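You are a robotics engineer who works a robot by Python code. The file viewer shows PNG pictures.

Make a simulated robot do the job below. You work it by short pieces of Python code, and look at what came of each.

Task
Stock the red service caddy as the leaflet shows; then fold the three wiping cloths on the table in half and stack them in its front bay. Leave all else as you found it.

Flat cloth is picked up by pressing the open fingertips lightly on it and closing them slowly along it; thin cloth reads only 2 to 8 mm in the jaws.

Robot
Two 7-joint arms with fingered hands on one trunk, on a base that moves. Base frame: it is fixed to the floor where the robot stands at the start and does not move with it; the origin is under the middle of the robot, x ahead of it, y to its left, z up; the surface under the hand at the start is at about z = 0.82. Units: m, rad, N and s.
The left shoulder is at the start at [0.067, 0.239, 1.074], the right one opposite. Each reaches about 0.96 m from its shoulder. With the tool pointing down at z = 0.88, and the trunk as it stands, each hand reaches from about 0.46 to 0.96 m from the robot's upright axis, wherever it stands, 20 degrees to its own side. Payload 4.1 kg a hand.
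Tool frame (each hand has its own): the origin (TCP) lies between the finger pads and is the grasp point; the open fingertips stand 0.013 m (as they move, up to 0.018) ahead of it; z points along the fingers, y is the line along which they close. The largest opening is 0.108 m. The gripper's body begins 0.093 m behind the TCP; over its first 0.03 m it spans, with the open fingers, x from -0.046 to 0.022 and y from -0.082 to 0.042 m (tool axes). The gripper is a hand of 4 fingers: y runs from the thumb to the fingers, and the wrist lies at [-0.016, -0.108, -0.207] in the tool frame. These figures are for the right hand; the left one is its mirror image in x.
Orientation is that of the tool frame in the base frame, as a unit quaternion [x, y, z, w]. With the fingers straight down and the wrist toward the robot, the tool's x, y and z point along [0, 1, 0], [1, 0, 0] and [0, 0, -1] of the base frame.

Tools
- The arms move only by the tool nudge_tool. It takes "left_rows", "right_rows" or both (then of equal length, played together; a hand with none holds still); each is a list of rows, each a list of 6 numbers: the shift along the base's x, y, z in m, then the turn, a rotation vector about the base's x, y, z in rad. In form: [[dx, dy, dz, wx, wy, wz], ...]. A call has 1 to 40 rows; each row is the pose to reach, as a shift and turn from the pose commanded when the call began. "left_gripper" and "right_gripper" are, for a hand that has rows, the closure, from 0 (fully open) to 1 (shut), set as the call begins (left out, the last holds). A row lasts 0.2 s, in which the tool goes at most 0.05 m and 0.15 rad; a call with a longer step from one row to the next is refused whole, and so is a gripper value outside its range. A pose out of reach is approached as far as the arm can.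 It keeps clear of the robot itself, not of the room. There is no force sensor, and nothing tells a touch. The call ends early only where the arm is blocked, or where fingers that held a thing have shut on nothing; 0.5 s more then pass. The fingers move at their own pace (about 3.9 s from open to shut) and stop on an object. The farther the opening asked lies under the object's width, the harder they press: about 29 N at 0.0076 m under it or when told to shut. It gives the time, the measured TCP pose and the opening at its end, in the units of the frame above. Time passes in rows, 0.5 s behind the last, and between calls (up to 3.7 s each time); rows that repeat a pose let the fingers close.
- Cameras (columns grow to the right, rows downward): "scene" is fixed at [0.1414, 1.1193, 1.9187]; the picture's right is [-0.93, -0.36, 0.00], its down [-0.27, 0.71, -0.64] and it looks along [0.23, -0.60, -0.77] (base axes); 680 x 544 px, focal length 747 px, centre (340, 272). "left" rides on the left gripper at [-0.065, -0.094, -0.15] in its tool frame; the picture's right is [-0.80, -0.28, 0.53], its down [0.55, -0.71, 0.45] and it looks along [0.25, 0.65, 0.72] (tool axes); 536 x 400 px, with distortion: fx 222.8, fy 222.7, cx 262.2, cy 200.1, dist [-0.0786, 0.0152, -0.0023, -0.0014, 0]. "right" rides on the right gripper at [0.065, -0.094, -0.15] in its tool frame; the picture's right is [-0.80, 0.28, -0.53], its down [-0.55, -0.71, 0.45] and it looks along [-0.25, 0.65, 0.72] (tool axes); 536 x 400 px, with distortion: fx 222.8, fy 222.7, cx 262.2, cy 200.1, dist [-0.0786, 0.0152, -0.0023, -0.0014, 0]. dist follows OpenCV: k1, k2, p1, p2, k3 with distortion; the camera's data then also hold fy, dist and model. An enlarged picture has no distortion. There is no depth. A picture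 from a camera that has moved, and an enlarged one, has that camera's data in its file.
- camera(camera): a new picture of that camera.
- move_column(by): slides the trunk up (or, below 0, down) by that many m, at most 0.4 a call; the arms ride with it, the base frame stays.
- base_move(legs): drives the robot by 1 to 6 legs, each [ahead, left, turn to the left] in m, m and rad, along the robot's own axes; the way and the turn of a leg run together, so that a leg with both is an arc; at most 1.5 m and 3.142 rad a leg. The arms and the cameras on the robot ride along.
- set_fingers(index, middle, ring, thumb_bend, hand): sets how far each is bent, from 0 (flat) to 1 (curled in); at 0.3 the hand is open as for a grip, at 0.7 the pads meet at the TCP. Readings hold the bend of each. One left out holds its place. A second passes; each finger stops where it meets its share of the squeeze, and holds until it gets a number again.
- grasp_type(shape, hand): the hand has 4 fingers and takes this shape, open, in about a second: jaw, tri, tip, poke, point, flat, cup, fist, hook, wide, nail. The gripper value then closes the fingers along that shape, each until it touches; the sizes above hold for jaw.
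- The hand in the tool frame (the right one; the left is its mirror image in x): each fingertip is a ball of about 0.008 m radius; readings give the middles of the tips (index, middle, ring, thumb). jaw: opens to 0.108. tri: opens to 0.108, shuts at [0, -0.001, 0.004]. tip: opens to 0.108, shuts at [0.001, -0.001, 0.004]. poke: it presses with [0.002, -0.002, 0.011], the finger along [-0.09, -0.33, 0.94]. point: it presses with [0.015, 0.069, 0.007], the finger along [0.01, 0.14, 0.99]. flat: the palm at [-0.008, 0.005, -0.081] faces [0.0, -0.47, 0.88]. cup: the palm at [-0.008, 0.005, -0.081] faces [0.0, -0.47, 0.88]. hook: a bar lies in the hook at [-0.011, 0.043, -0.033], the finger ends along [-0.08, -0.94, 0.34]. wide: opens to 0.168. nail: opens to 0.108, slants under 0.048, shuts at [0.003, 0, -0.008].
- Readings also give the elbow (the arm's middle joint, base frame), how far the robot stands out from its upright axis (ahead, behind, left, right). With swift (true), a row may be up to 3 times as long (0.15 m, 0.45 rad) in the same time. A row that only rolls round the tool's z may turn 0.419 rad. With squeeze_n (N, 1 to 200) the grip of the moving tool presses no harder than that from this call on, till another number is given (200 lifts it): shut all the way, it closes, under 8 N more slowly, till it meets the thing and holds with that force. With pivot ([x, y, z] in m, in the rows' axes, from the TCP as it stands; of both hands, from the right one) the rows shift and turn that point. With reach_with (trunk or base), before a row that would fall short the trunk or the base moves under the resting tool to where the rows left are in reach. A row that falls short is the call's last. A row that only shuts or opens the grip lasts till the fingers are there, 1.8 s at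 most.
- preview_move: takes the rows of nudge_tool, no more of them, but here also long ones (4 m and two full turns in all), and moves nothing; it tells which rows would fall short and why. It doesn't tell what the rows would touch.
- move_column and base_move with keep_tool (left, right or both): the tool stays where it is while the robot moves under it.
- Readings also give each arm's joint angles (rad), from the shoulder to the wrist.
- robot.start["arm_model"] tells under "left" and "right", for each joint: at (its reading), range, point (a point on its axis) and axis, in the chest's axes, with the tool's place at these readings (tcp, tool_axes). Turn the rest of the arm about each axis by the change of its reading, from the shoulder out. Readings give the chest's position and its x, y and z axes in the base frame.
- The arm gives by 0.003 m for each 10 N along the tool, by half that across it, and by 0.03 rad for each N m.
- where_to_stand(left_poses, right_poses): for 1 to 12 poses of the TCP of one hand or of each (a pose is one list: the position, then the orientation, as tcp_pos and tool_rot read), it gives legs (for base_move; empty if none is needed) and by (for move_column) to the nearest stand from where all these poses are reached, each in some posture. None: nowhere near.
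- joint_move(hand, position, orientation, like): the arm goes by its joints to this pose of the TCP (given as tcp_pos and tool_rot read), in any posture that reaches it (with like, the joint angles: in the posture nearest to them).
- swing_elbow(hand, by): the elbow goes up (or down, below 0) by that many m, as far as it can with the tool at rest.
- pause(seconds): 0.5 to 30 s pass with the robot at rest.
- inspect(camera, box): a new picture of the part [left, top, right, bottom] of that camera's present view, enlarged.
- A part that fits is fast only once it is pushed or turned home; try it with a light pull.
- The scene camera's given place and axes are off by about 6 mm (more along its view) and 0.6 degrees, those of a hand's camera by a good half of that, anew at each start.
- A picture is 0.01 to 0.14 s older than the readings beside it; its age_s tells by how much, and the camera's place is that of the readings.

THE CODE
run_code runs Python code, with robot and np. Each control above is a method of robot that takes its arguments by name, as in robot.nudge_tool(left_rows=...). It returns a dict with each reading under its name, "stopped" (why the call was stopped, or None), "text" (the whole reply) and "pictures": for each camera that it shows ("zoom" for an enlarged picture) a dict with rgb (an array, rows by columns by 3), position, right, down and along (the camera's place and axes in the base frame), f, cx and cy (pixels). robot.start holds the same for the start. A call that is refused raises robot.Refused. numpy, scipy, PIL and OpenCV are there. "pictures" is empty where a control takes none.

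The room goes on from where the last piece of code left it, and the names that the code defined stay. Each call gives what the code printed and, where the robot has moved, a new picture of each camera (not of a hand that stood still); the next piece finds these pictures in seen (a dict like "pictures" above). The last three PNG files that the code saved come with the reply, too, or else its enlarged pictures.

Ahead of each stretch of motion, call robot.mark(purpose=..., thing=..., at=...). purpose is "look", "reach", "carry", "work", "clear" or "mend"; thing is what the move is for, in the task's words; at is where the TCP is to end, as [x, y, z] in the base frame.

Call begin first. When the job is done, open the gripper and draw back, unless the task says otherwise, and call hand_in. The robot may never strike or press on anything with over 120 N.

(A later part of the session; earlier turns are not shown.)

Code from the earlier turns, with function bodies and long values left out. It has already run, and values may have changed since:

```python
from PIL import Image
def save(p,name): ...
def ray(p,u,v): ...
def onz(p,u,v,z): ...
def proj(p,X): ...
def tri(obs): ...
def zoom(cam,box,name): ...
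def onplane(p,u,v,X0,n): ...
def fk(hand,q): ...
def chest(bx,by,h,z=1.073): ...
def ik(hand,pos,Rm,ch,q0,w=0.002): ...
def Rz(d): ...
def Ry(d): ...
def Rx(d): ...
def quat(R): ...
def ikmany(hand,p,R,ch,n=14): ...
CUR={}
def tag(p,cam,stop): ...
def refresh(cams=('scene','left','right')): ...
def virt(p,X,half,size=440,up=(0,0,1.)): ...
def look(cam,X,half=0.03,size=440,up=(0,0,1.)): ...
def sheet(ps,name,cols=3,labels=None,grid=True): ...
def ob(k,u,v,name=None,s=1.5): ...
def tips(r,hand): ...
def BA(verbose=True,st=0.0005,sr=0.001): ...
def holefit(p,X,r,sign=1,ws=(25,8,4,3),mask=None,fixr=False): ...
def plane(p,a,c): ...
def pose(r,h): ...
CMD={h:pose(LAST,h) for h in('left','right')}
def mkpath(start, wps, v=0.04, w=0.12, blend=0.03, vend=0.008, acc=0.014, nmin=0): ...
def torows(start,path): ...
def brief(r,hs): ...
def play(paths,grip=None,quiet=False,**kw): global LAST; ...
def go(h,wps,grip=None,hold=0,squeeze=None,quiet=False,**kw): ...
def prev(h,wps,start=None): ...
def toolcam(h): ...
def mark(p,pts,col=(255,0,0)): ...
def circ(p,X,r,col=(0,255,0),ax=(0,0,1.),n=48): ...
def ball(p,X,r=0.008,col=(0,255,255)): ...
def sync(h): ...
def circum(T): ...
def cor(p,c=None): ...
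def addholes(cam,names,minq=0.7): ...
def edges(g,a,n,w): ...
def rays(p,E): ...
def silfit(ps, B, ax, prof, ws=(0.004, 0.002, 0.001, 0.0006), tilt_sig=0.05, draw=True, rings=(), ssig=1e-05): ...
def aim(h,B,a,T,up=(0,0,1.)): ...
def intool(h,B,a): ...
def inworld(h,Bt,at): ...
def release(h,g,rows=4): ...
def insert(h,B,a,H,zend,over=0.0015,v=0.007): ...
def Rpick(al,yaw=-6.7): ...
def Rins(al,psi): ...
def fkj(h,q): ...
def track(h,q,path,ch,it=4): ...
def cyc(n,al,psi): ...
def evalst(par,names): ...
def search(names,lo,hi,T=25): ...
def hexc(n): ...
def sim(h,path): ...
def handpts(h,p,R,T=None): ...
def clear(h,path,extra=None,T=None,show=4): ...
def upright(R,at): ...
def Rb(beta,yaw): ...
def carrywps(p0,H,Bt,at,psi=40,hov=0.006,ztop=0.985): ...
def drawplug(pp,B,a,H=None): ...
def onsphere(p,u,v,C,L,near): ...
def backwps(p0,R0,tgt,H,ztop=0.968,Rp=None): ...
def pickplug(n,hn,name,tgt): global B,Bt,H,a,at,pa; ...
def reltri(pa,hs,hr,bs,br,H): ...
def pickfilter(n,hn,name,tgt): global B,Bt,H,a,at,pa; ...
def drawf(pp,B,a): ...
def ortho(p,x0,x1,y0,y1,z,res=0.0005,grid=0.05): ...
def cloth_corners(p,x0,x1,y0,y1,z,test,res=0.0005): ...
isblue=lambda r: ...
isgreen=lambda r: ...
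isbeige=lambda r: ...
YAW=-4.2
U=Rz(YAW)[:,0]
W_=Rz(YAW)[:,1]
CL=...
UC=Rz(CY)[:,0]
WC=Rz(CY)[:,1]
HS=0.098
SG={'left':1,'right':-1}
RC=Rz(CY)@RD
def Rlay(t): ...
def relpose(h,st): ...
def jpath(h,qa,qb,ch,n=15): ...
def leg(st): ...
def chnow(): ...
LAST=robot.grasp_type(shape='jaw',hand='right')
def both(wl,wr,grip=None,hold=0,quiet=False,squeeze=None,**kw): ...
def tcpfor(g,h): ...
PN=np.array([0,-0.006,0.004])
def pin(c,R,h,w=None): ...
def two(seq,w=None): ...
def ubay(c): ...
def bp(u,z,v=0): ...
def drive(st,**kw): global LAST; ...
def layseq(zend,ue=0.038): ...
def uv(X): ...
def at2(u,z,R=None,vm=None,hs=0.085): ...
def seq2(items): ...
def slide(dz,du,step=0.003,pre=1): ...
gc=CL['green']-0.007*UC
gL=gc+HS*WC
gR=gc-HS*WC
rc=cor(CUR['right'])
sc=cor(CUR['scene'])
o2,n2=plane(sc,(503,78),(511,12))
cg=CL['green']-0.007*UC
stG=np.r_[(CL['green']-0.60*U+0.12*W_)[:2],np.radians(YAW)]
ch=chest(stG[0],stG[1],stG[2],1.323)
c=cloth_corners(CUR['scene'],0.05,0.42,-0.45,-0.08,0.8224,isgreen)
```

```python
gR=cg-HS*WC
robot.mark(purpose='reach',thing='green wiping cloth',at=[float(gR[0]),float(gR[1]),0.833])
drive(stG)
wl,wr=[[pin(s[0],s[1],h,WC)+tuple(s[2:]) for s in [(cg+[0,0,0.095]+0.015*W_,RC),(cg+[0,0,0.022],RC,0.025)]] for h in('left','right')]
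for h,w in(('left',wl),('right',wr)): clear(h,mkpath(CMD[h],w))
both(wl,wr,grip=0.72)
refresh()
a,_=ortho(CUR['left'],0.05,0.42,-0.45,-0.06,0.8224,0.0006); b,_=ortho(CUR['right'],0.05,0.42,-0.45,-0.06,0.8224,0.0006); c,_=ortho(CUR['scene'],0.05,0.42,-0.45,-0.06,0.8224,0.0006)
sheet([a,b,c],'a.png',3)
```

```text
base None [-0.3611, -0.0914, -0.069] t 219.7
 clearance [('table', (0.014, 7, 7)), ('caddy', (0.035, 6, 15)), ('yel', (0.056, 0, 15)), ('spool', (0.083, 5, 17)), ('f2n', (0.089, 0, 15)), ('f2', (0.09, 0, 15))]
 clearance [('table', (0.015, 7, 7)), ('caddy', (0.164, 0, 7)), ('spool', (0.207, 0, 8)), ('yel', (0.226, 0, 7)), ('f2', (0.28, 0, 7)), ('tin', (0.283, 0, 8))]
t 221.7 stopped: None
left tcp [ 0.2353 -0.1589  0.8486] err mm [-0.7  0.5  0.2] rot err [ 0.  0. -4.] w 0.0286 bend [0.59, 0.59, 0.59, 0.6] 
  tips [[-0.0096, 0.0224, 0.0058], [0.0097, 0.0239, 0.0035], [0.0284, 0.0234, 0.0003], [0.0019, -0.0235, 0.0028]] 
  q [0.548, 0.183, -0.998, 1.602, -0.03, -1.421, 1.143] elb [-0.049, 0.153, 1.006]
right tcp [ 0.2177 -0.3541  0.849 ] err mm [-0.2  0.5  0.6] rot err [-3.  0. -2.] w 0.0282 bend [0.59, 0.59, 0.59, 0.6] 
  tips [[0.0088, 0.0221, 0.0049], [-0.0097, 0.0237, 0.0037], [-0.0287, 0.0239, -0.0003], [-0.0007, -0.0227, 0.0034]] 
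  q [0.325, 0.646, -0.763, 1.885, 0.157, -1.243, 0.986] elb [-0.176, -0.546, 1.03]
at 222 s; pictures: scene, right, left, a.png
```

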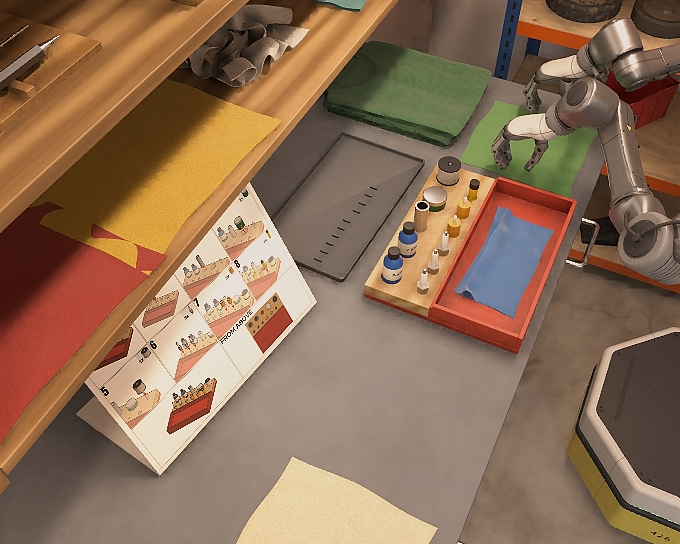

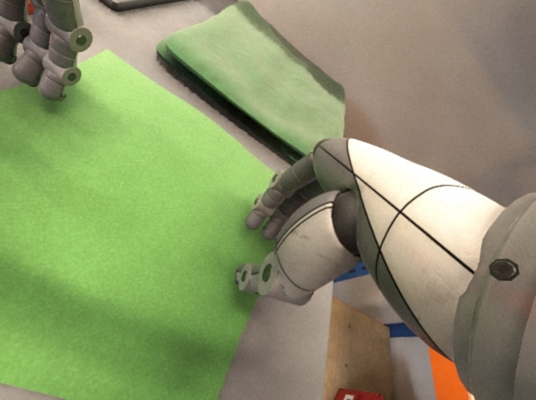

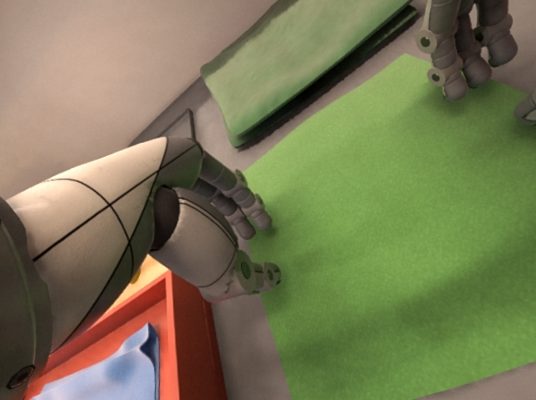

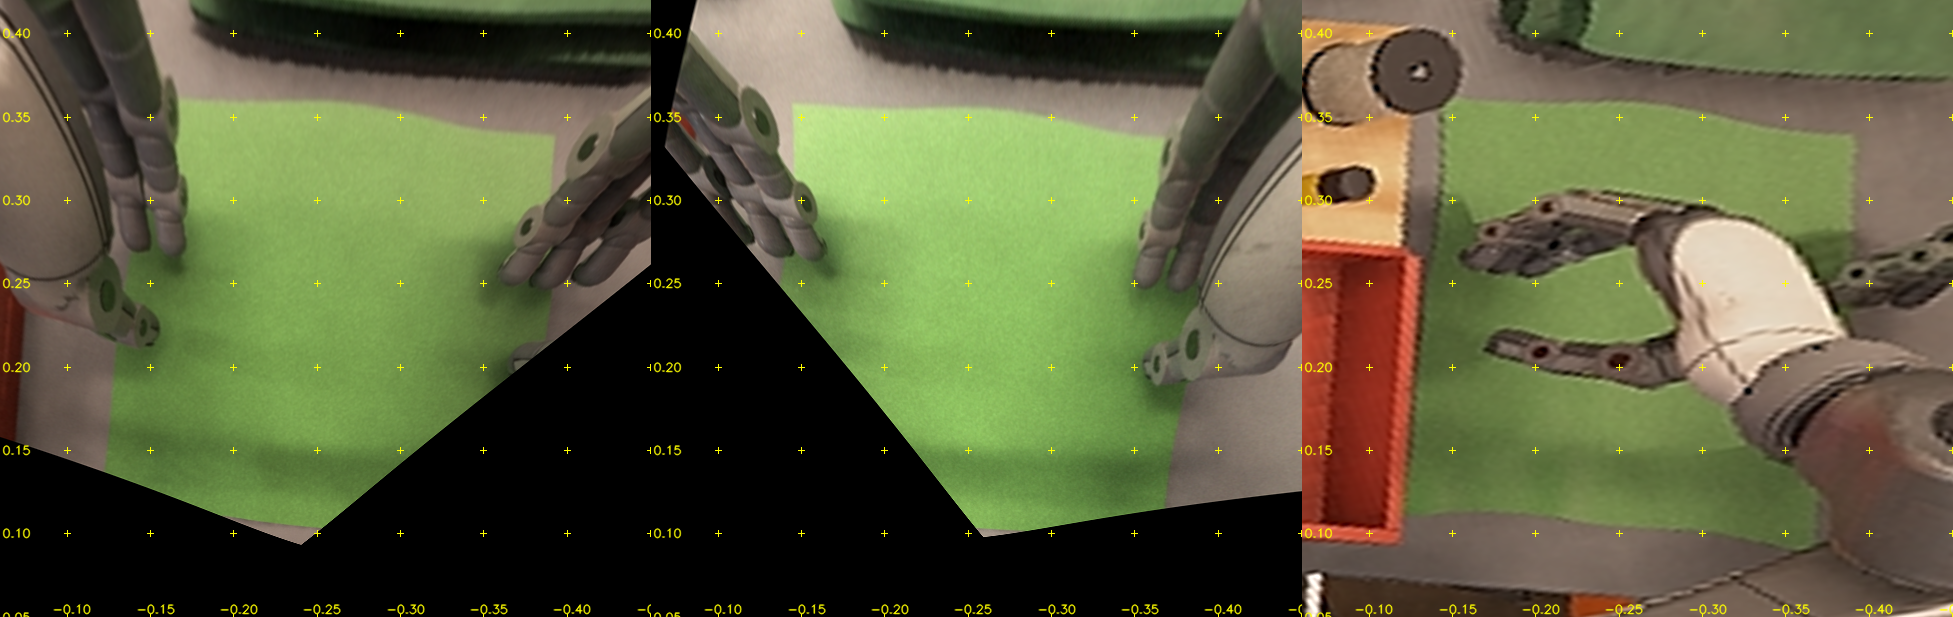

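```python
CMD['left']=toolcam('left'); CMD['right']=toolcam('right')
gL=cg+HS*WC+0.001*UC; gR=cg-HS*WC+0.001*UC
both([(gL+[0,0,0.016],RC,0.007),(gL+[0,0,0.0088],RC,0.005)],[(gR+[0,0,0.016],RC,0.007),(gR+[0,0,0.0088],RC,0.005)])
robot.mark(purpose='work',thing='green wiping cloth (pinch its middle line to fold it in half)',at=[float(gR[0]),float(gR[1]),0.833])
play({'left':[CMD['left']]*6,'right':[CMD['right']]*6},{'left':1.0,'right':1.0},squeeze_n=25)
refresh()
sheet([look('left',gL+[0,0,0.012],0.05,500),look('right',gR+[0,0,0.012],0.05,500),look('left',gR+[0,0,0.012],0.05,500),look('right',gL+[0,0,0.012],0.05,500)],'a.png',2)
```

```text
t 222.8 stopped: None
left tcp [ 0.2312 -0.1598  0.8335] err mm [ 0.2 -0.8  2.3] rot err [-0. -3.  6.] w 0.029 bend [0.59, 0.59, 0.59, 0.6] 
  tips [[-0.0096, 0.0224, 0.0058], [0.0097, 0.0239, 0.0035], [0.0284, 0.0234, 0.0003], [0.0013, -0.0231, 0.0026]] 
  q [0.531, 0.173, -1.011, 1.567, -0.054, -1.389, 1.162] elb [-0.056, 0.151, 1.002]
right tcp [ 0.2118 -0.3542  0.8333] err mm [-1.1 -0.1  2.1] rot err [-3.  0.  6.] w 0.0286 bend [0.59, 0.59, 0.59, 0.6] 
  tips [[0.0088, 0.0221, 0.0049], [-0.0097, 0.0237, 0.0037], [-0.0287, 0.0239, -0.0003], [-0.0007, -0.0227, 0.0034]] 
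  q [0.302, 0.639, -0.771, 1.861, 0.134, -1.203, 0.983] elb [-0.184, -0.544, 1.026]
t 226.1 stopped: None
left tcp [ 0.2312 -0.1596  0.8348] err mm [ 0.2 -0.6  3.6] rot err [-1. -1.  6.] w 0.0 bend [0.68, 0.7, 0.71, 0.7] 
  tips [[-0.0084, 0.0118, 0.0037], [0.0098, 0.0073, 0.0052], [0.0275, 0.0031, 0.0007], [-0.002, -0.0026, 0.0031]] 
  q [0.531, 0.173, -1.009, 1.571, -0.052, -1.391, 1.161] elb [-0.056, 0.151, 1.001]
right tcp [ 0.212  -0.3537  0.8328] err mm [-0.9  0.4  1.6] rot err [-3.  0.  6.] w 0.0 bend [0.71, 0.71, 0.72, 0.65] 
  tips [[0.0101, 0.0006, 0.0037], [-0.0082, 0.0014, 0.0037], [-0.0269, -0.0004, 0.0004], [-0.0005, -0.0129, 0.002]] 
  q [0.304, 0.637, -0.771, 1.857, 0.136, -1.203, 0.983] elb [-0.183, -0.544, 1.025]
at 226 s; pictures: scene, right, left, a.png
```

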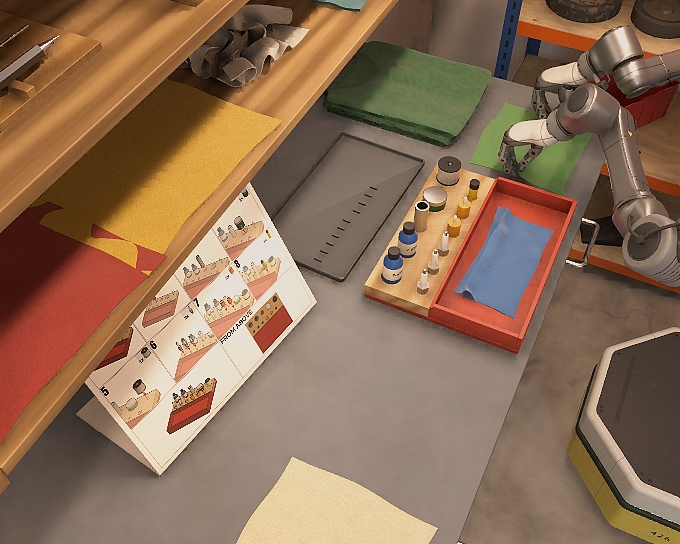

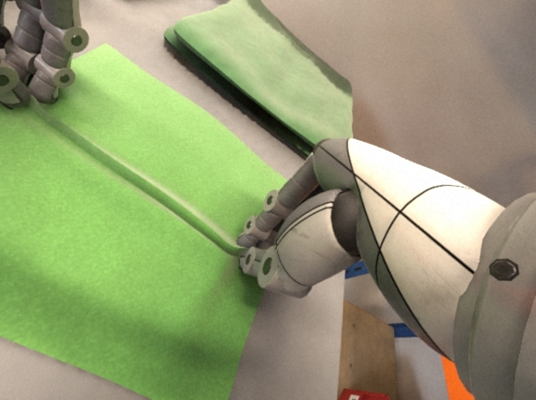

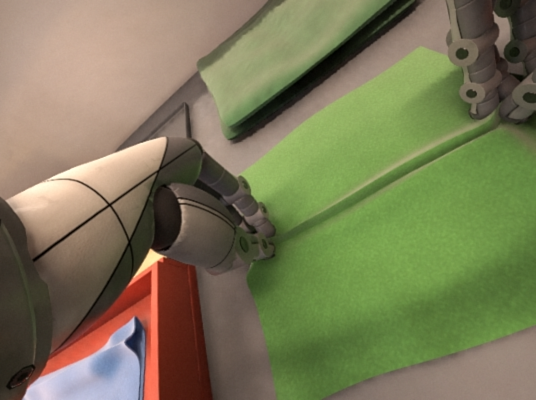

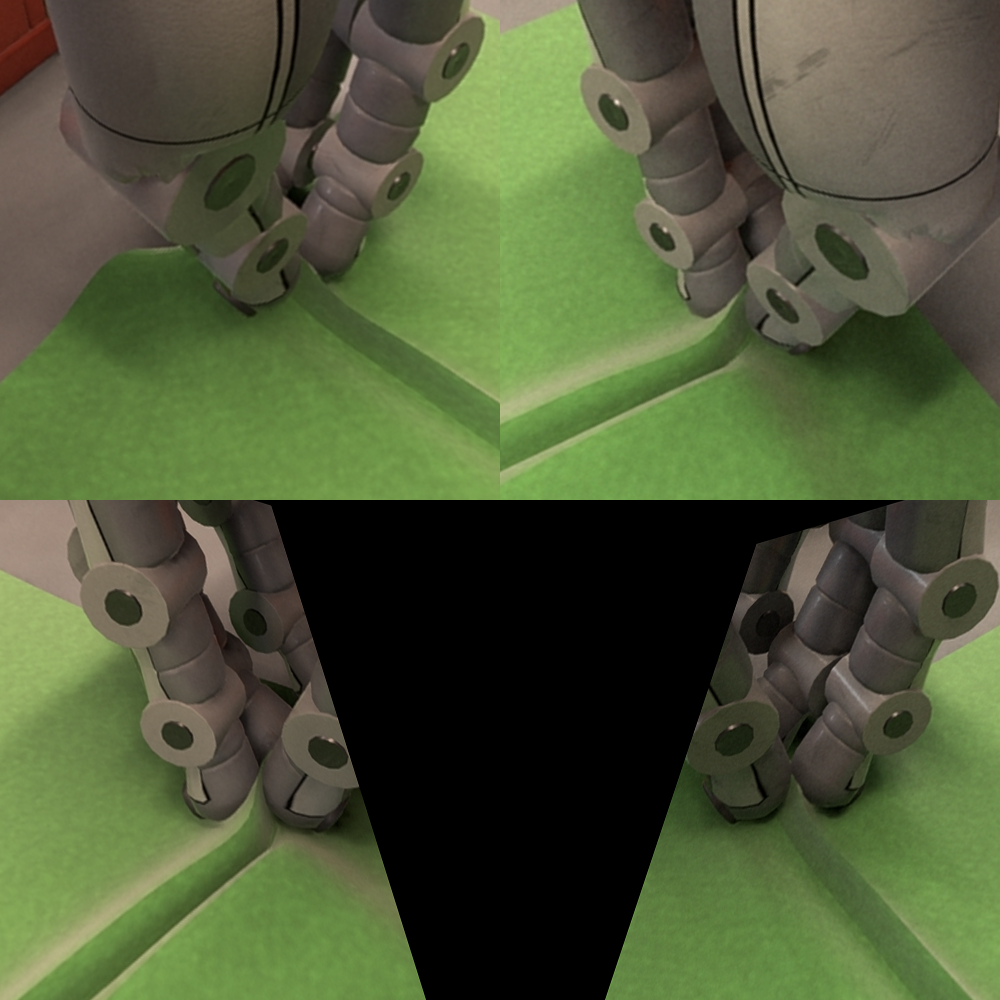

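```python
def setPN():
    global PNh
    PNh={}
    for h in('left','right'):
        t=np.array(LAST[h+'_fingertips']); PNh[h]=np.array([0,(0.5*(t[0,1]+t[1,1])+t[3,1])/2,0.004])
    print(PNh)
setPN()
def pin(c,R,h,w=None): return (np.array(c)+SG[h]*HS*(W_ if w is None else w)-R@PNh[h],R)
c0=np.mean([CMD[h][0]+CMD[h][1]@PNh[h] for h in('left','right')],0); print(c0)
robot.mark(purpose='work',thing='green wiping cloth (lift by its middle line so that it folds in half)',at=[0.19,-0.33,0.995])
both(*two([(c0+[0,0,0.055],RC,0.008)],WC))
refresh()
```

```text
{'left': array([0.    , 0.0035, 0.004 ]), 'right': array([ 0.   , -0.006,  0.004])}
[ 0.2207 -0.2564  0.8272]
t 228.0 stopped: None
left tcp [ 0.2262 -0.159   0.8856] err mm [-0.1 -0.5 -0.6] rot err [0. 3. 6.] w 0.0 bend [0.67, 0.7, 0.71, 0.7] 
  tips [[-0.0084, 0.0118, 0.0037], [0.0098, 0.0073, 0.0052], [0.0275, 0.0031, 0.0007], [-0.0021, -0.0023, 0.003]] 
  q [0.562, 0.183, -0.976, 1.703, -0.014, -1.534, 1.129] elb [-0.044, 0.152, 1.009]
right tcp [ 0.2171 -0.3545  0.8865] err mm [-0.5  0.1  0.3] rot err [0. 0. 6.] w 0.0 bend [0.71, 0.71, 0.72, 0.66] 
  tips [[0.0091, 0.0014, 0.004], [-0.0106, -0.0002, 0.0038], [-0.0269, -0.0004, 0.0004], [0.0006, -0.0117, 0.0021]] 
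  q [0.349, 0.668, -0.728, 1.972, 0.209, -1.33, 0.967] elb [-0.168, -0.554, 1.039]
at 228 s; pictures: scene, right, left
```

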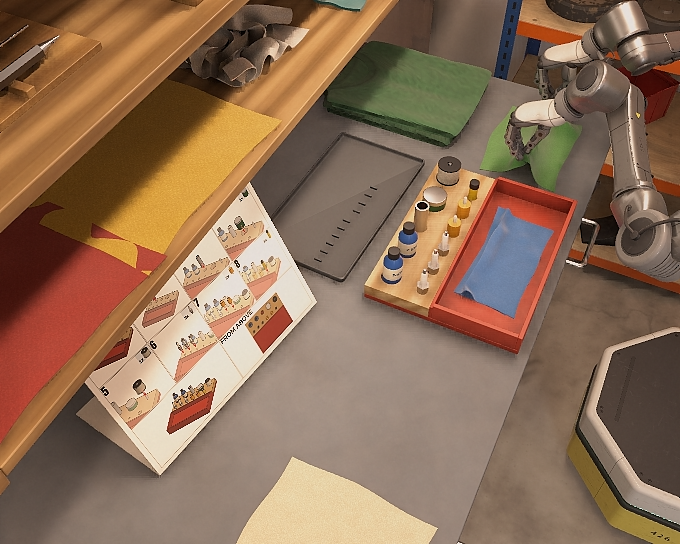

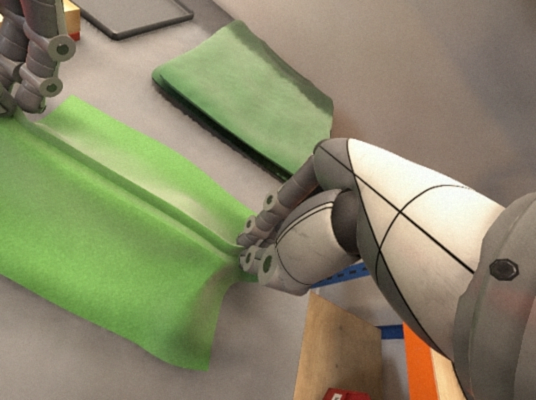

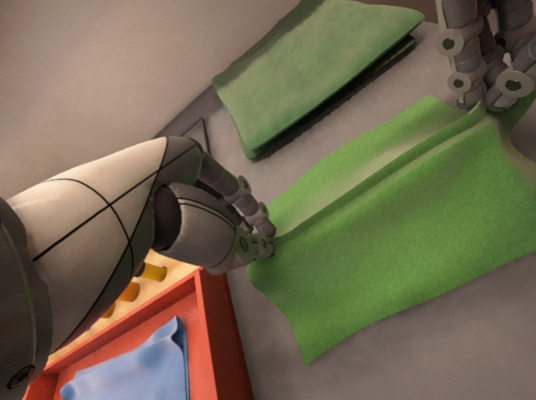

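```python
c1=np.r_[c0[:2],0.955]; c2=np.r_[(c0-0.02*U+0.02*W_)[:2],1.0]
wl=[pin(c1,RC,'left',WC)+(0.014,),pin(c2,Rlay(10),'left')+(0.016,)]
wr=[pin(c1,RC,'right',WC)+(0.014,),pin(c2,Rlay(10),'right')+(0.016,)]
both(wl,wr)
refresh()
sheet([look('scene',c2-[0,0,0.05],0.2,600),look('left',c2-[0,0,0.05],0.13,600),look('right',c2-[0,0,0.05],0.13,600)],'a.png',3)
print(LAST['stands out'])
```

```text
t 230.6 stopped: None
left tcp [ 0.2059 -0.1378  1.0028] err mm [ 0.6 -0.8 -0.5] rot err [ 0. -1.  2.] w 0.0 bend [0.67, 0.7, 0.71, 0.7] 
  tips [[-0.0084, 0.0118, 0.0037], [0.01, 0.0061, 0.0051], [0.0275, 0.0031, 0.0007], [-0.0021, -0.0023, 0.003]] 
  q [0.614, 0.251, -0.993, 2.026, -0.108, -1.768, 1.152] elb [-0.024, 0.173, 1.026]
right tcp [ 0.1998 -0.3329  1.0049] err mm [-0.4  0.2 -0.1] rot err [3. 4. 4.] w 0.0 bend [0.71, 0.71, 0.72, 0.66] 
  tips [[0.0091, 0.0014, 0.004], [-0.0106, -0.0002, 0.0038], [-0.0269, -0.0004, 0.0004], [0.0006, -0.0117, 0.0021]] 
  q [0.387, 0.712, -0.696, 2.267, 0.14, -1.518, 1.018] elb [-0.157, -0.566, 1.056]
[0.61, 0.29, 0.36, 0.54]
at 231 s; pictures: scene, right, left, a.png
```

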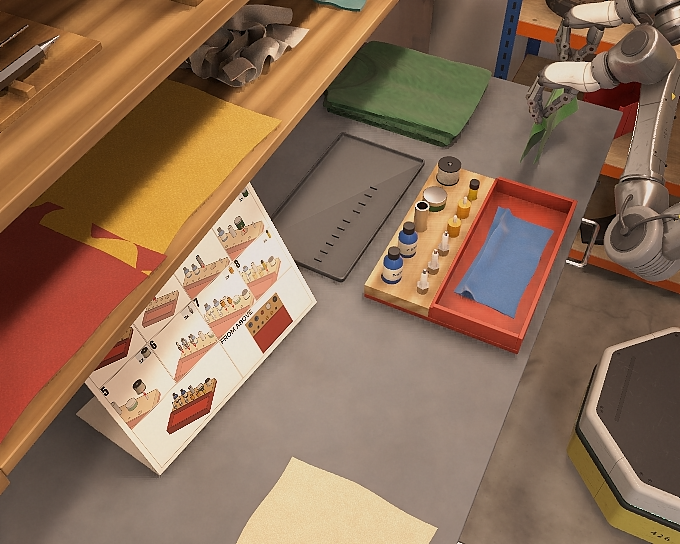

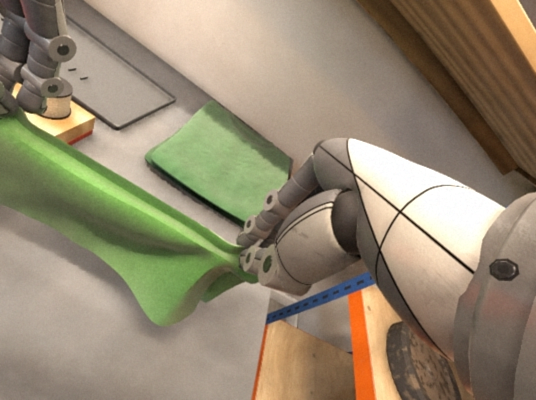

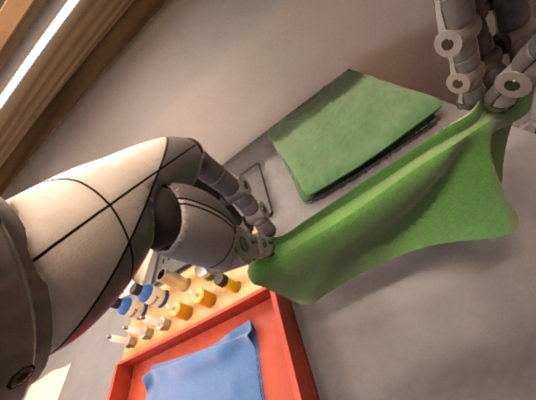

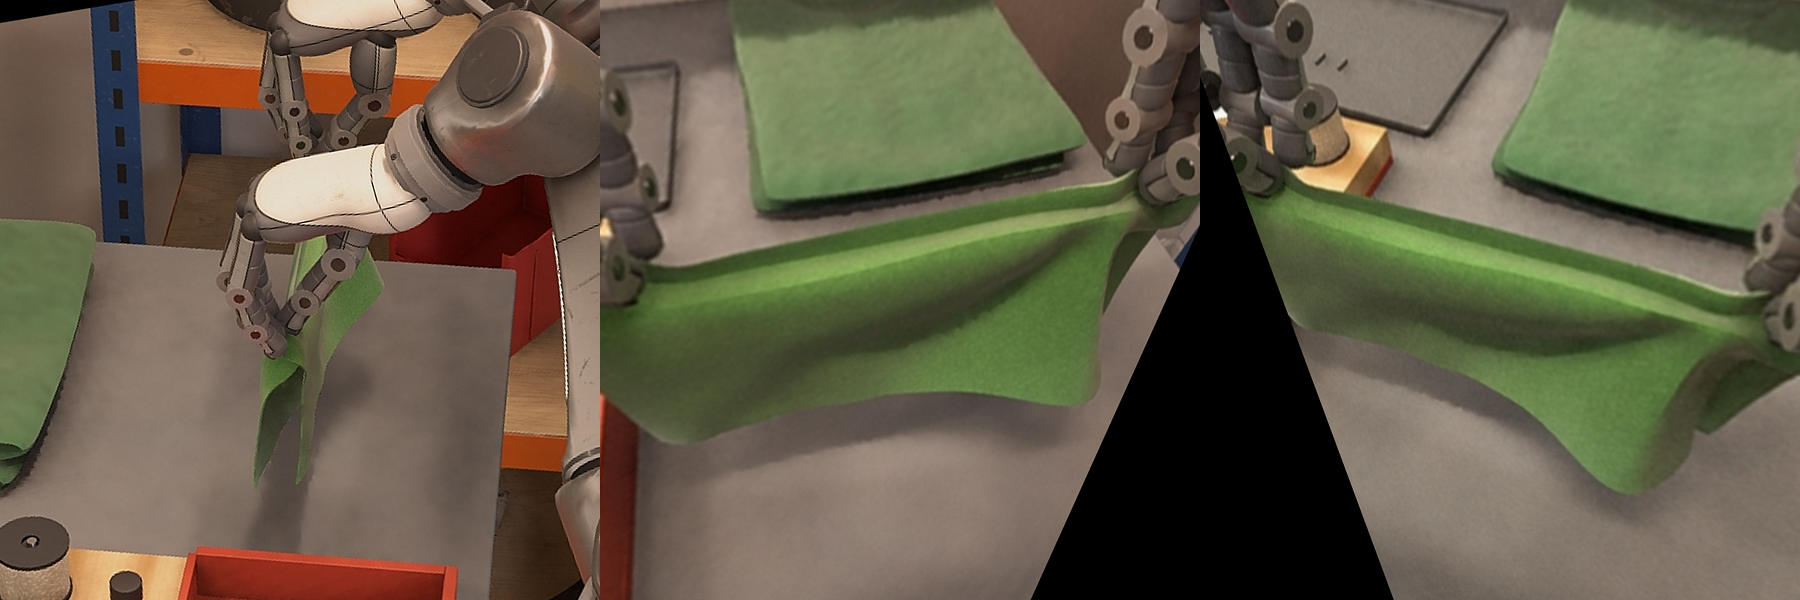

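```python
x,y,hd=LAST['robot x, y, heading']
d=bp(-0.115,1.0)-c2
st=np.array([x+d[0],y+d[1],hd]); print(st,leg(st))
e=pin(bp(0.04,0.86),Rlay(10),'right')[0]
robot.mark(purpose='carry',thing='green wiping cloth (into the front bay, on the blue one)',at=[float(a) for a in e])
drive(st)
for h in('left','right'): print(h,uv(CMD[h][0]+CMD[h][1]@PNh[h]))
cc=bp(-0.115,0.93)
sheet([look('scene',cc,0.2,600),look('left',cc,0.15,600),look('right',cc,0.15,600)],'a.png',3)
```

```text
[-0.482   0.2691 -0.069 ] [-0.14546620975985633, 0.3512494187317347, 0.0]
base None [-0.4795, 0.2696, -0.065] t 234.6
left [-0.1122  0.0951  0.9993]
right [-0.1125 -0.1     0.9998]
at 235 s; pictures: scene, right, left, a.png
```

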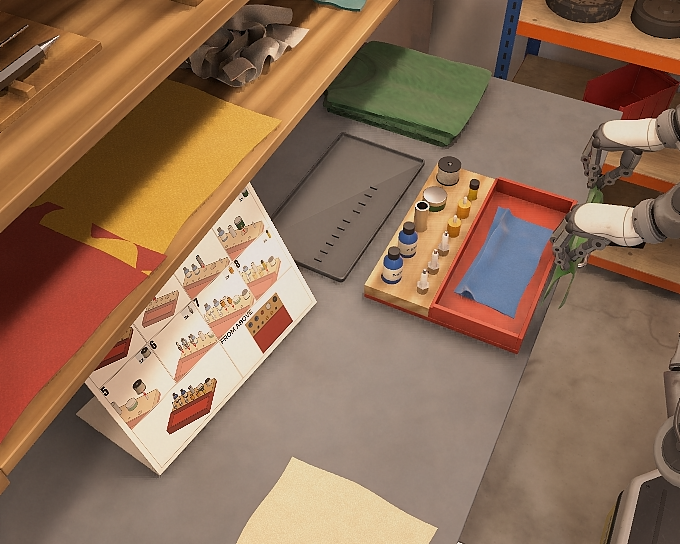

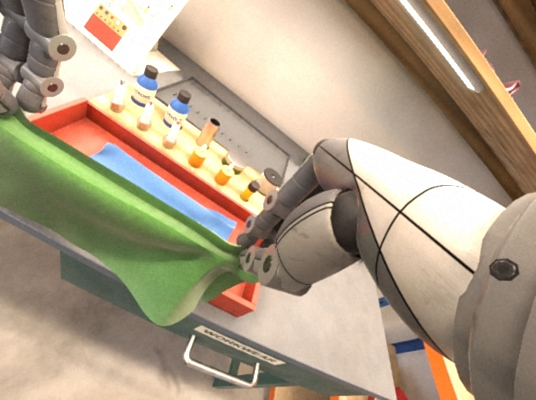

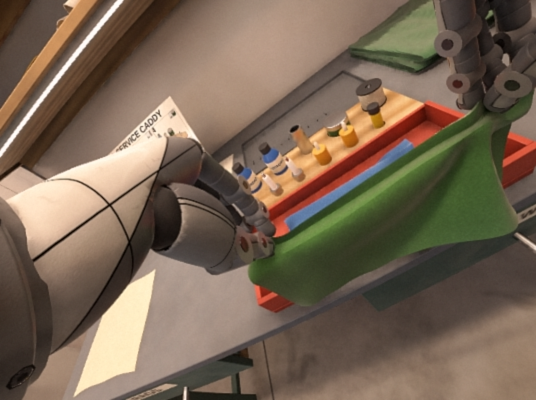

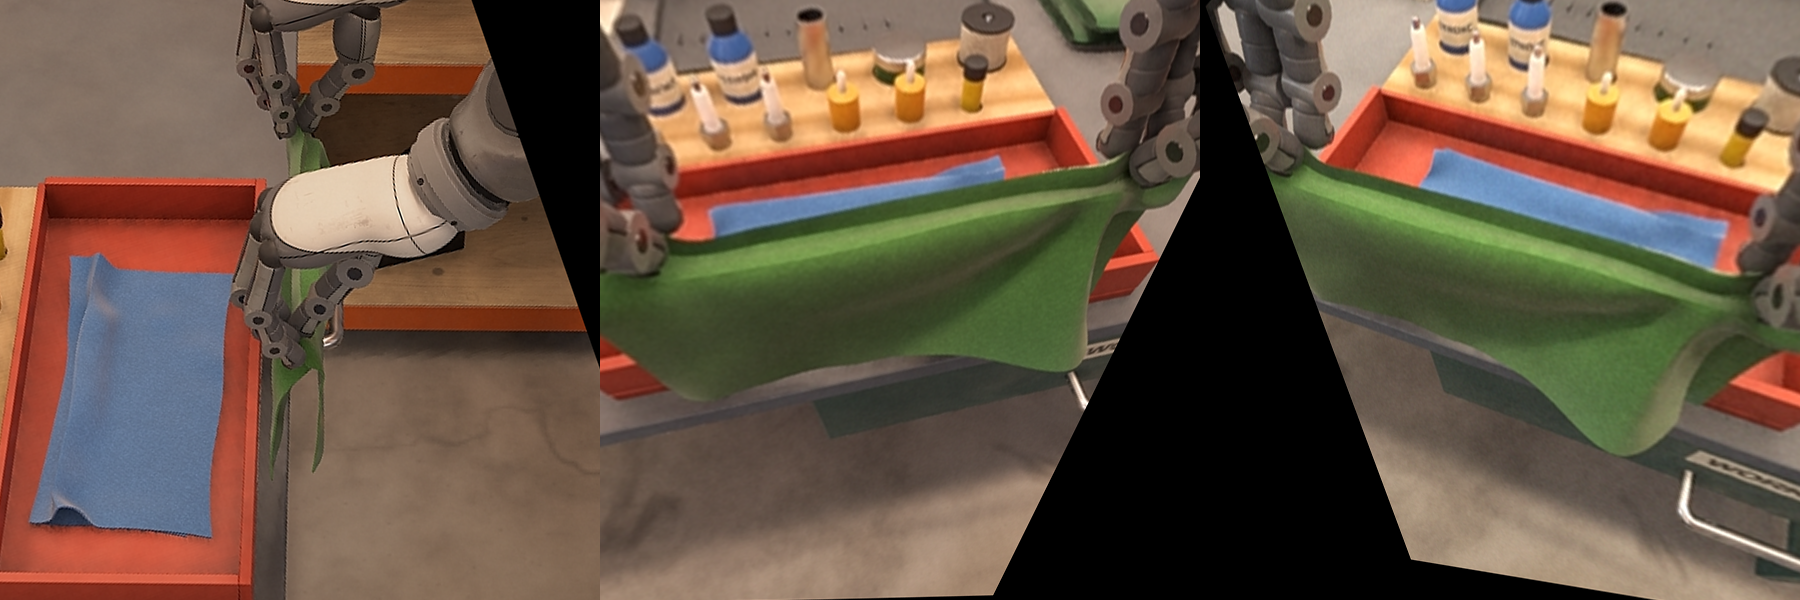

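```python
seq=[(bp(-0.118,0.957),Rlay(10),0.02),(bp(-0.06,0.926),Rlay(10),0.018),(bp(0.005,0.899),Rlay(10),0.014),(bp(0.042,0.868),Rlay(10),0.009)]
wl,wr=two(seq)
for h,w in(('left',wl),('right',wr)): clear(h,mkpath(CMD[h],w))
both(wl,wr)
refresh()
cc=bp(-0.01,0.85)
sheet([look('scene',cc,0.17,640),look('left',cc,0.13,640),look('right',cc,0.13,640)],'a.png',3)
```

```text
clearance [('caddy', (0.001, 16, 11)), ('p2', (0.03, 16, 9)), ('table', (0.038, 16, 11)), ('p3', (0.043, 16, 9)), ('p1', (0.045, 16, 17)), ('b2', (0.082, 16, 9))]
 clearance [('caddy', (0.002, 16, 0)), ('yel', (0.03, 16, 13)), ('f2', (0.036, 16, 9)), ('f2n', (0.039, 16, 9)), ('table', (0.039, 16, 0)), ('f1', (0.074, 16, 9))]
t 239.6 stopped: None
left tcp [0.2408 0.212  0.8714] err mm [-0.2  0.   0.1] rot err [ 0. -1.  5.] w 0.0 bend [0.67, 0.7, 0.71, 0.7] 
  tips [[-0.0084, 0.0118, 0.0037], [0.01, 0.0061, 0.0051], [0.0275, 0.0031, 0.0007], [-0.0021, -0.0023, 0.003]] 
  q [0.719, 0.206, -0.99, 1.321, -0.049, -1.162, 1.21] elb [-0.115, 0.503, 1.049]
right tcp [0.2351 0.0162 0.8726] err mm [-0.8  0.4 -0.4] rot err [-3.  0. -1.] w 0.0 bend [0.71, 0.71, 0.72, 0.66] 
  tips [[0.0091, 0.0014, 0.004], [-0.0106, -0.0002, 0.0038], [-0.0269, -0.0004, 0.0004], [0.0006, -0.0117, 0.0021]] 
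  q [0.532, 0.525, -0.759, 1.532, 0.094, -1.018, 0.962] elb [-0.213, -0.144, 1.045]
at 240 s; pictures: scene, right, left, a.png
```

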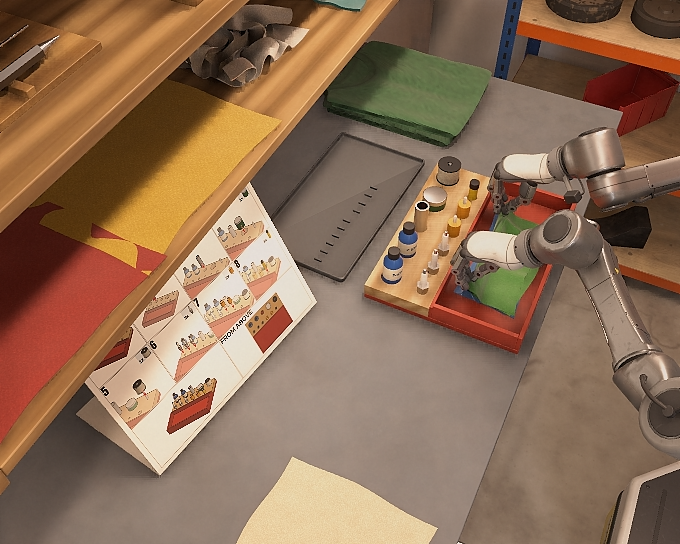

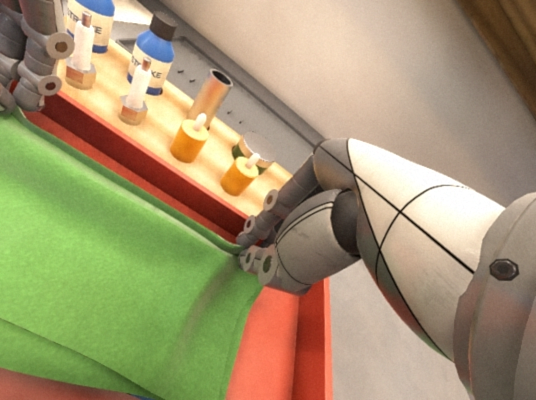

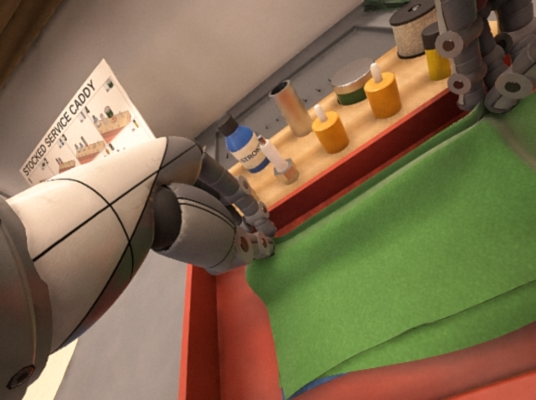

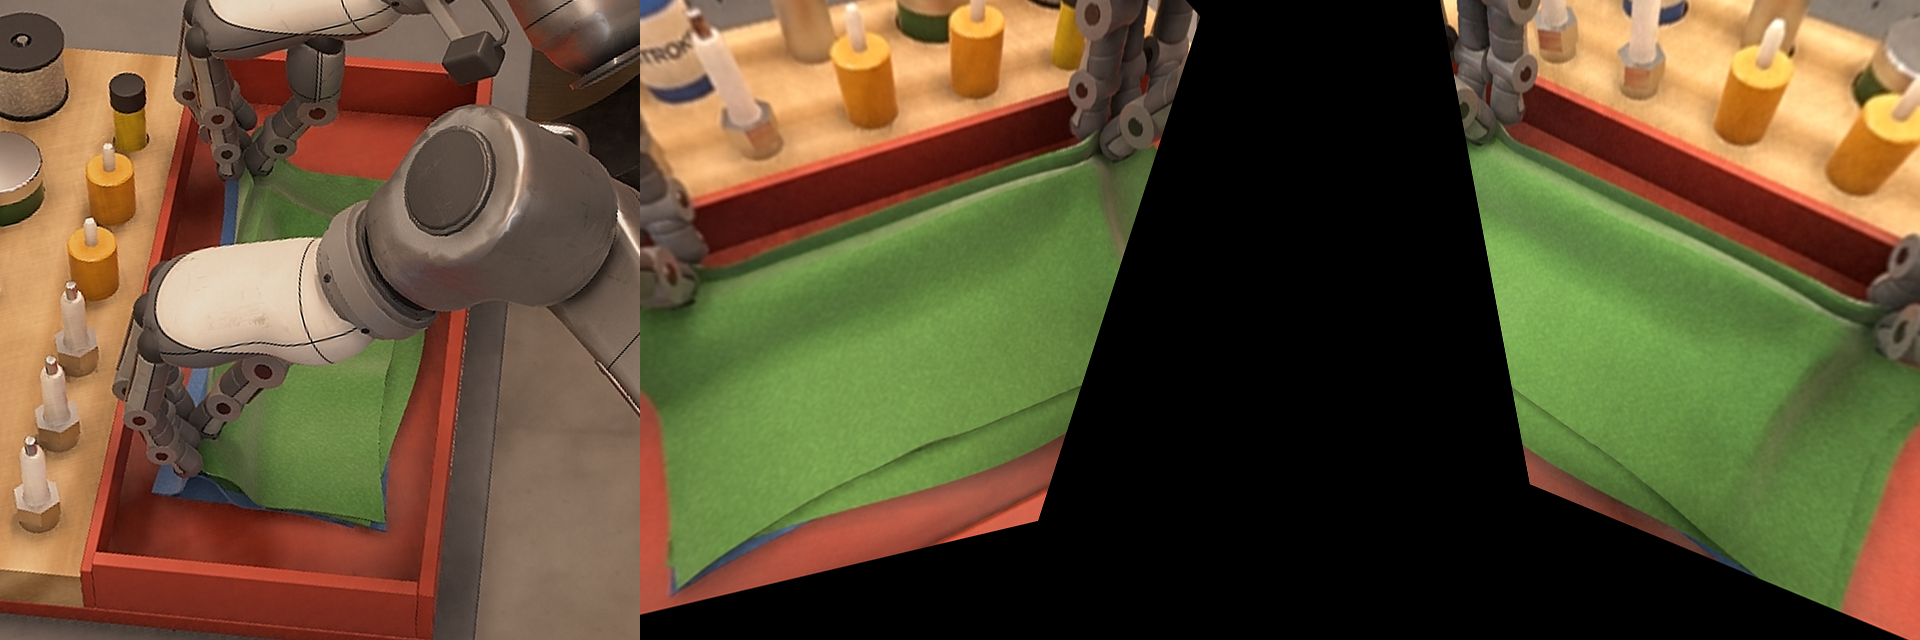

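```python
both(*two([(bp(0.046,0.859),Rlay(12),0.006)]))
e=pin(bp(0.0,0.96),Rlay(4),'right')[0]
robot.mark(purpose='clear',thing='green wiping cloth',at=[float(a) for a in e])
P={}
for h in('left','right'):
    p,R=CMD[h]
    P[h]=[(p-U*du+[0,0,dz],R) for du,dz in[(0.0005,0),(0.002,0),(0.004,0.0005),(0.006,0.001),(0.007,0.002),(0.008,0.005),(0.009,0.010),(0.010,0.018)]]
play(P,{'left':0.80,'right':0.80})
refresh()
cc=bp(0.0,0.85)
sheet([look('scene',cc,0.17,640),look('left',cc,0.13,640),look('right',cc,0.13,640)],'a.png',3)
```

```text
t 240.7 stopped: None
left tcp [0.2448 0.2121 0.8623] err mm [-0.   0.4  0.1] rot err [-2.  1. -2.] w 0.0 bend [0.67, 0.7, 0.71, 0.7] 
  tips [[-0.0084, 0.0118, 0.0037], [0.01, 0.0061, 0.0051], [0.0275, 0.0031, 0.0007], [-0.0021, -0.0023, 0.003]] 
  q [0.709, 0.202, -1.0, 1.288, -0.096, -1.107, 1.236] elb [-0.119, 0.503, 1.045]
right tcp [0.2391 0.0167 0.8638] err mm [-0.6  1.2 -0.3] rot err [ 1.  4. -2.] w 0.0 bend [0.71, 0.72, 0.72, 0.66] 
  tips [[0.0091, 0.0014, 0.004], [-0.0106, -0.0002, 0.0038], [-0.0269, -0.0004, 0.0004], [0.0006, -0.0117, 0.0021]] 
  q [0.525, 0.518, -0.773, 1.496, 0.045, -0.96, 0.998] elb [-0.216, -0.141, 1.042]
t 244.0 stopped: None
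left tcp [0.2342 0.2124 0.8804] err mm [-0.7 -0.   0.2] rot err [ 1.  1. -2.] w 0.0208 bend [0.62, 0.62, 0.62, 0.62] 
  tips [[-0.0086, 0.0175, 0.0039], [0.0095, 0.0187, 0.0041], [0.0283, 0.0184, 0.0004], [0.001, -0.0183, 0.0032]] 
  q [0.703, 0.223, -1.0, 1.375, -0.084, -1.175, 1.225] elb [-0.119, 0.511, 1.046]
right tcp [0.2289 0.0172 0.8827] err mm [-0.8  0.9  0.6] rot err [ 2.  2. -2.] w 0.019 bend [0.62, 0.62, 0.62, 0.63] 
  tips [[0.0091, 0.0192, 0.0057], [-0.01, 0.0187, 0.0043], [-0.0286, 0.0198, 0.0005], [-0.0013, -0.0197, 0.0045]] 
  q [0.513, 0.541, -0.761, 1.581, 0.058, -1.021, 0.99] elb [-0.22, -0.15, 1.044]
at 244 s; pictures: scene, right, left, a.png
```

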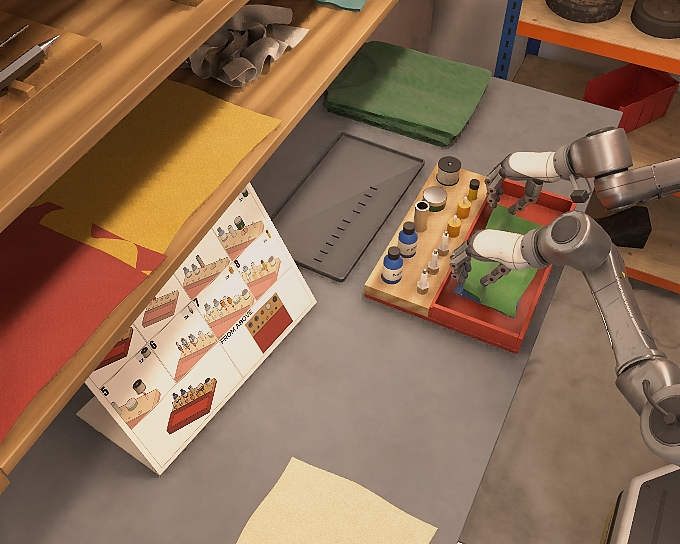

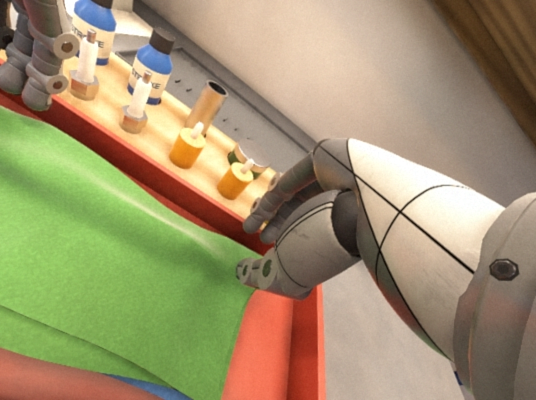

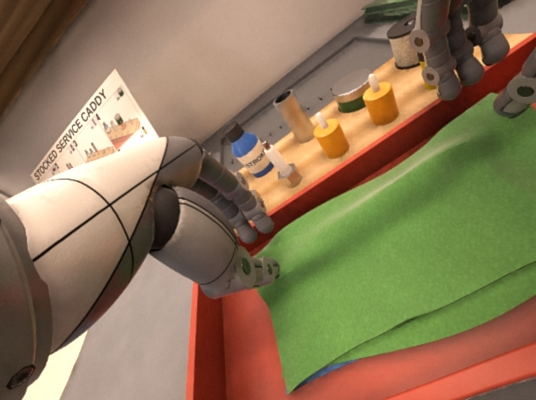

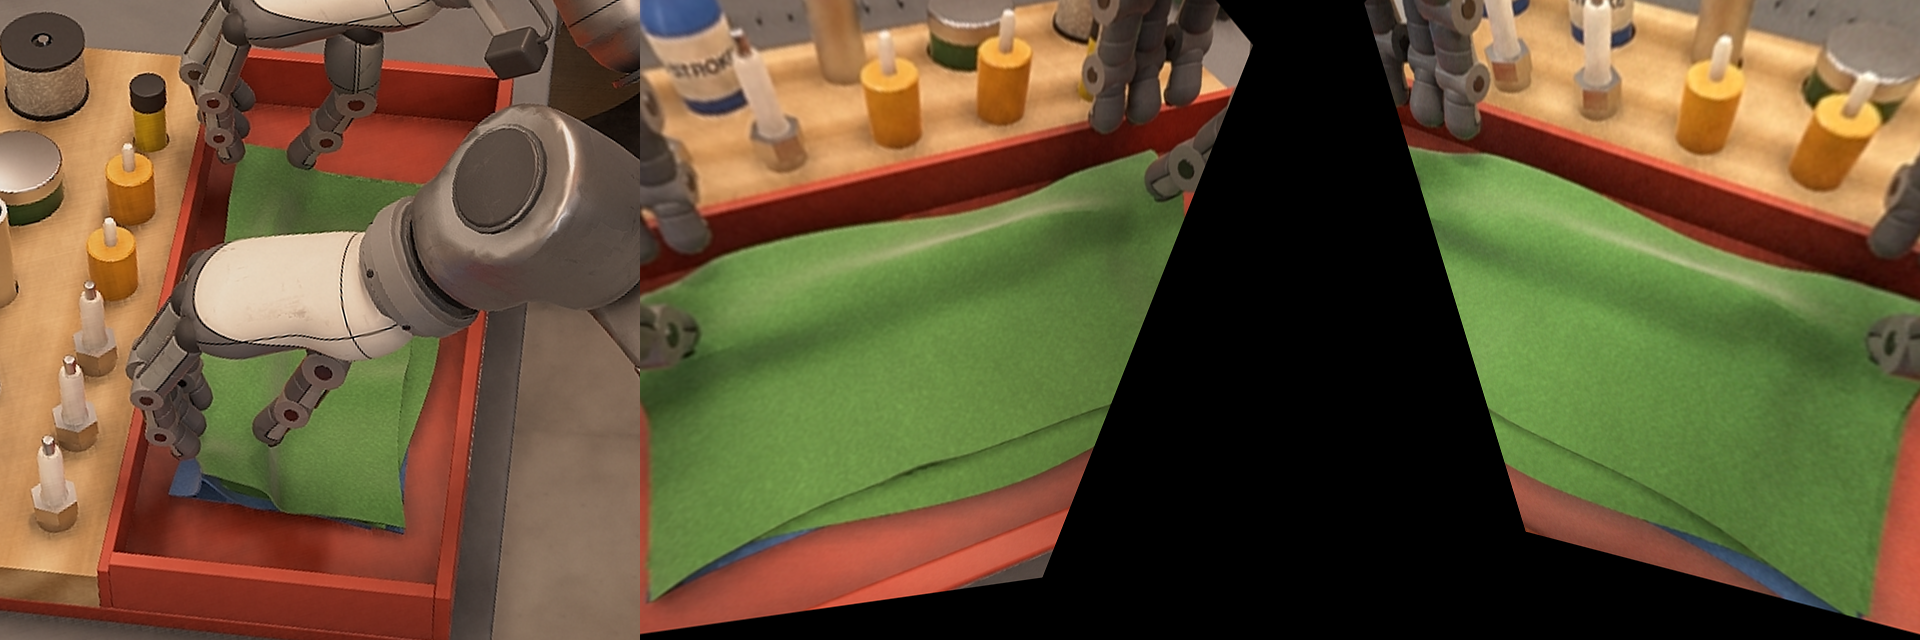

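```python
PNh={h:np.array([0,0,0.004]) for h in('left','right')}
cu=bp(-0.03,0.955,0.05)
wl,wr=two([(bp(0.02,0.92,0.005),Rlay(9),0.025),(cu,Rlay(3))])
for h,w in(('left',wl),('right',wr)): clear(h,mkpath(CMD[h],w))
robot.mark(purpose='clear',thing='green wiping cloth',at=[float(a) for a in wr[-1][0]])
both(wl,wr,grip=0.72)
cb=CL['beige']-0.004*UC
gL=cb+HS*WC; gR=cb-HS*WC
robot.mark(purpose='reach',thing='beige wiping cloth',at=[float(gR[0]),float(gR[1]),0.833])
x,y,hd=LAST['robot x, y, heading']; d=cb-0.01*U-0.04*W_-cu
st=np.array([x+d[0],y+d[1],hd]); print(st,leg(st))
drive(st)
wl=[(gL+[0,0,0.085]-0.008*W_,RC),(gL+[0,0,0.024],RC,0.025)]; wr=[(gR+[0,0,0.085]-0.008*W_,RC),(gR+[0,0,0.024],RC,0.025)]
for h,w in(('left',wl),('right',wr)): clear(h,mkpath(CMD[h],w))
both(wl,wr)
refresh()
a,_=ortho(CUR['left'],0.12,0.49,0.58,0.97,0.8224,0.0006); b,_=ortho(CUR['right'],0.12,0.49,0.58,0.97,0.8224,0.0006); c,_=ortho(CUR['scene'],0.12,0.49,0.58,0.97,0.8224,0.0006)
sheet([a,b,c],'a.png',3)
cc=bp(0.0,0.85)
sheet([look('scene',cc,0.2,900)],'b.png',1)
```

```text
clearance [('caddy', (0.02, 0, 0)), ('p2', (0.037, 0, 13)), ('p1', (0.045, 0, 17)), ('p3', (0.051, 0, 9)), ('table', (0.057, 0, 0)), ('b2', (0.087, 0, 9))]
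 clearance [('caddy', (0.019, 0, 0)), ('yel', (0.033, 0, 16)), ('f2', (0.037, 0, 8)), ('f2n', (0.042, 0, 8)), ('table', (0.056, 0, 0)), ('f1', (0.075, 0, 8))]
t 245.6 stopped: None
left tcp [0.1761 0.2672 0.9595] err mm [-0.6  0.4  0.5] rot err [-1. -1. -3.] w 0.0275 bend [0.59, 0.59, 0.59, 0.6] 
  tips [[-0.0094, 0.0227, 0.0045], [0.0101, 0.0227, 0.0049], [0.0282, 0.0237, 0.0002], [0.0013, -0.0228, 0.0036]] 
  q [0.679, 0.358, -0.88, 1.798, 0.147, -1.541, 1.08] elb [-0.117, 0.565, 1.054]
right tcp [0.1621 0.0724 0.9591] err mm [-0.3  1.1  0.1] rot err [-3. -6.  4.] w 0.0256 bend [0.59, 0.59, 0.59, 0.61] 
  tips [[0.009, 0.0215, 0.0053], [-0.0095, 0.0231, 0.0051], [-0.0278, 0.0231, 0.0006], [-0.0009, -0.0228, 0.0038]] 
  q [0.569, 0.552, -0.763, 1.916, 0.225, -1.464, 0.991] elb [-0.203, -0.151, 1.057]
[-0.3621  0.8366 -0.067 ] [0.07913822342296956, 0.5737319700981118, 0.0]
base None [-0.363, 0.8358, -0.068] t 249.1
 clearance [('table', (0.013, 5, 11)), ('leaflet', (0.242, 5, 9)), ('shelf', (0.271, 0, 4)), ('caddy', (0.499, 5, 6)), ('p1', (0.542, 0, 6)), ('b1', (0.554, 0, 6))]
 clearance [('table', (0.012, 5, 7)), ('leaflet', (0.223, 5, 13)), ('shelf', (0.273, 0, 4)), ('caddy', (0.311, 0, 15)), ('p1', (0.344, 0, 16)), ('b1', (0.346, 0, 17))]
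t 250.8 stopped: None
left tcp [0.3089 0.8743 0.846 ] err mm [-0.2  1.3 -0.4] rot err [0. 0. 2.] w 0.0275 bend [0.59, 0.59, 0.59, 0.6] 
  tips [[-0.0094, 0.0227, 0.0045], [0.0101, 0.0227, 0.0049], [0.0282, 0.0237, 0.0002], [0.0013, -0.0228, 0.0036]] 
  q [0.59, 0.375, -0.915, 1.562, 0.14, -1.251, 1.047] elb [-0.029, 1.151, 1.034]
right tcp [0.2913 0.6792 0.8462] err mm [ 0.3  1.4 -0.2] rot err [-4.  2.  6.] w 0.0256 bend [0.59, 0.59, 0.59, 0.61] 
  tips [[0.009, 0.0215, 0.0053], [-0.0095, 0.0231, 0.0051], [-0.0278, 0.0231, 0.0006], [-0.0009, -0.0228, 0.0038]] 
  q [0.541, 0.421, -0.866, 1.611, 0.127, -1.272, 1.044] elb [-0.088, 0.466, 1.029]
at 251 s; pictures: scene, right, left, a.png, b.png
```

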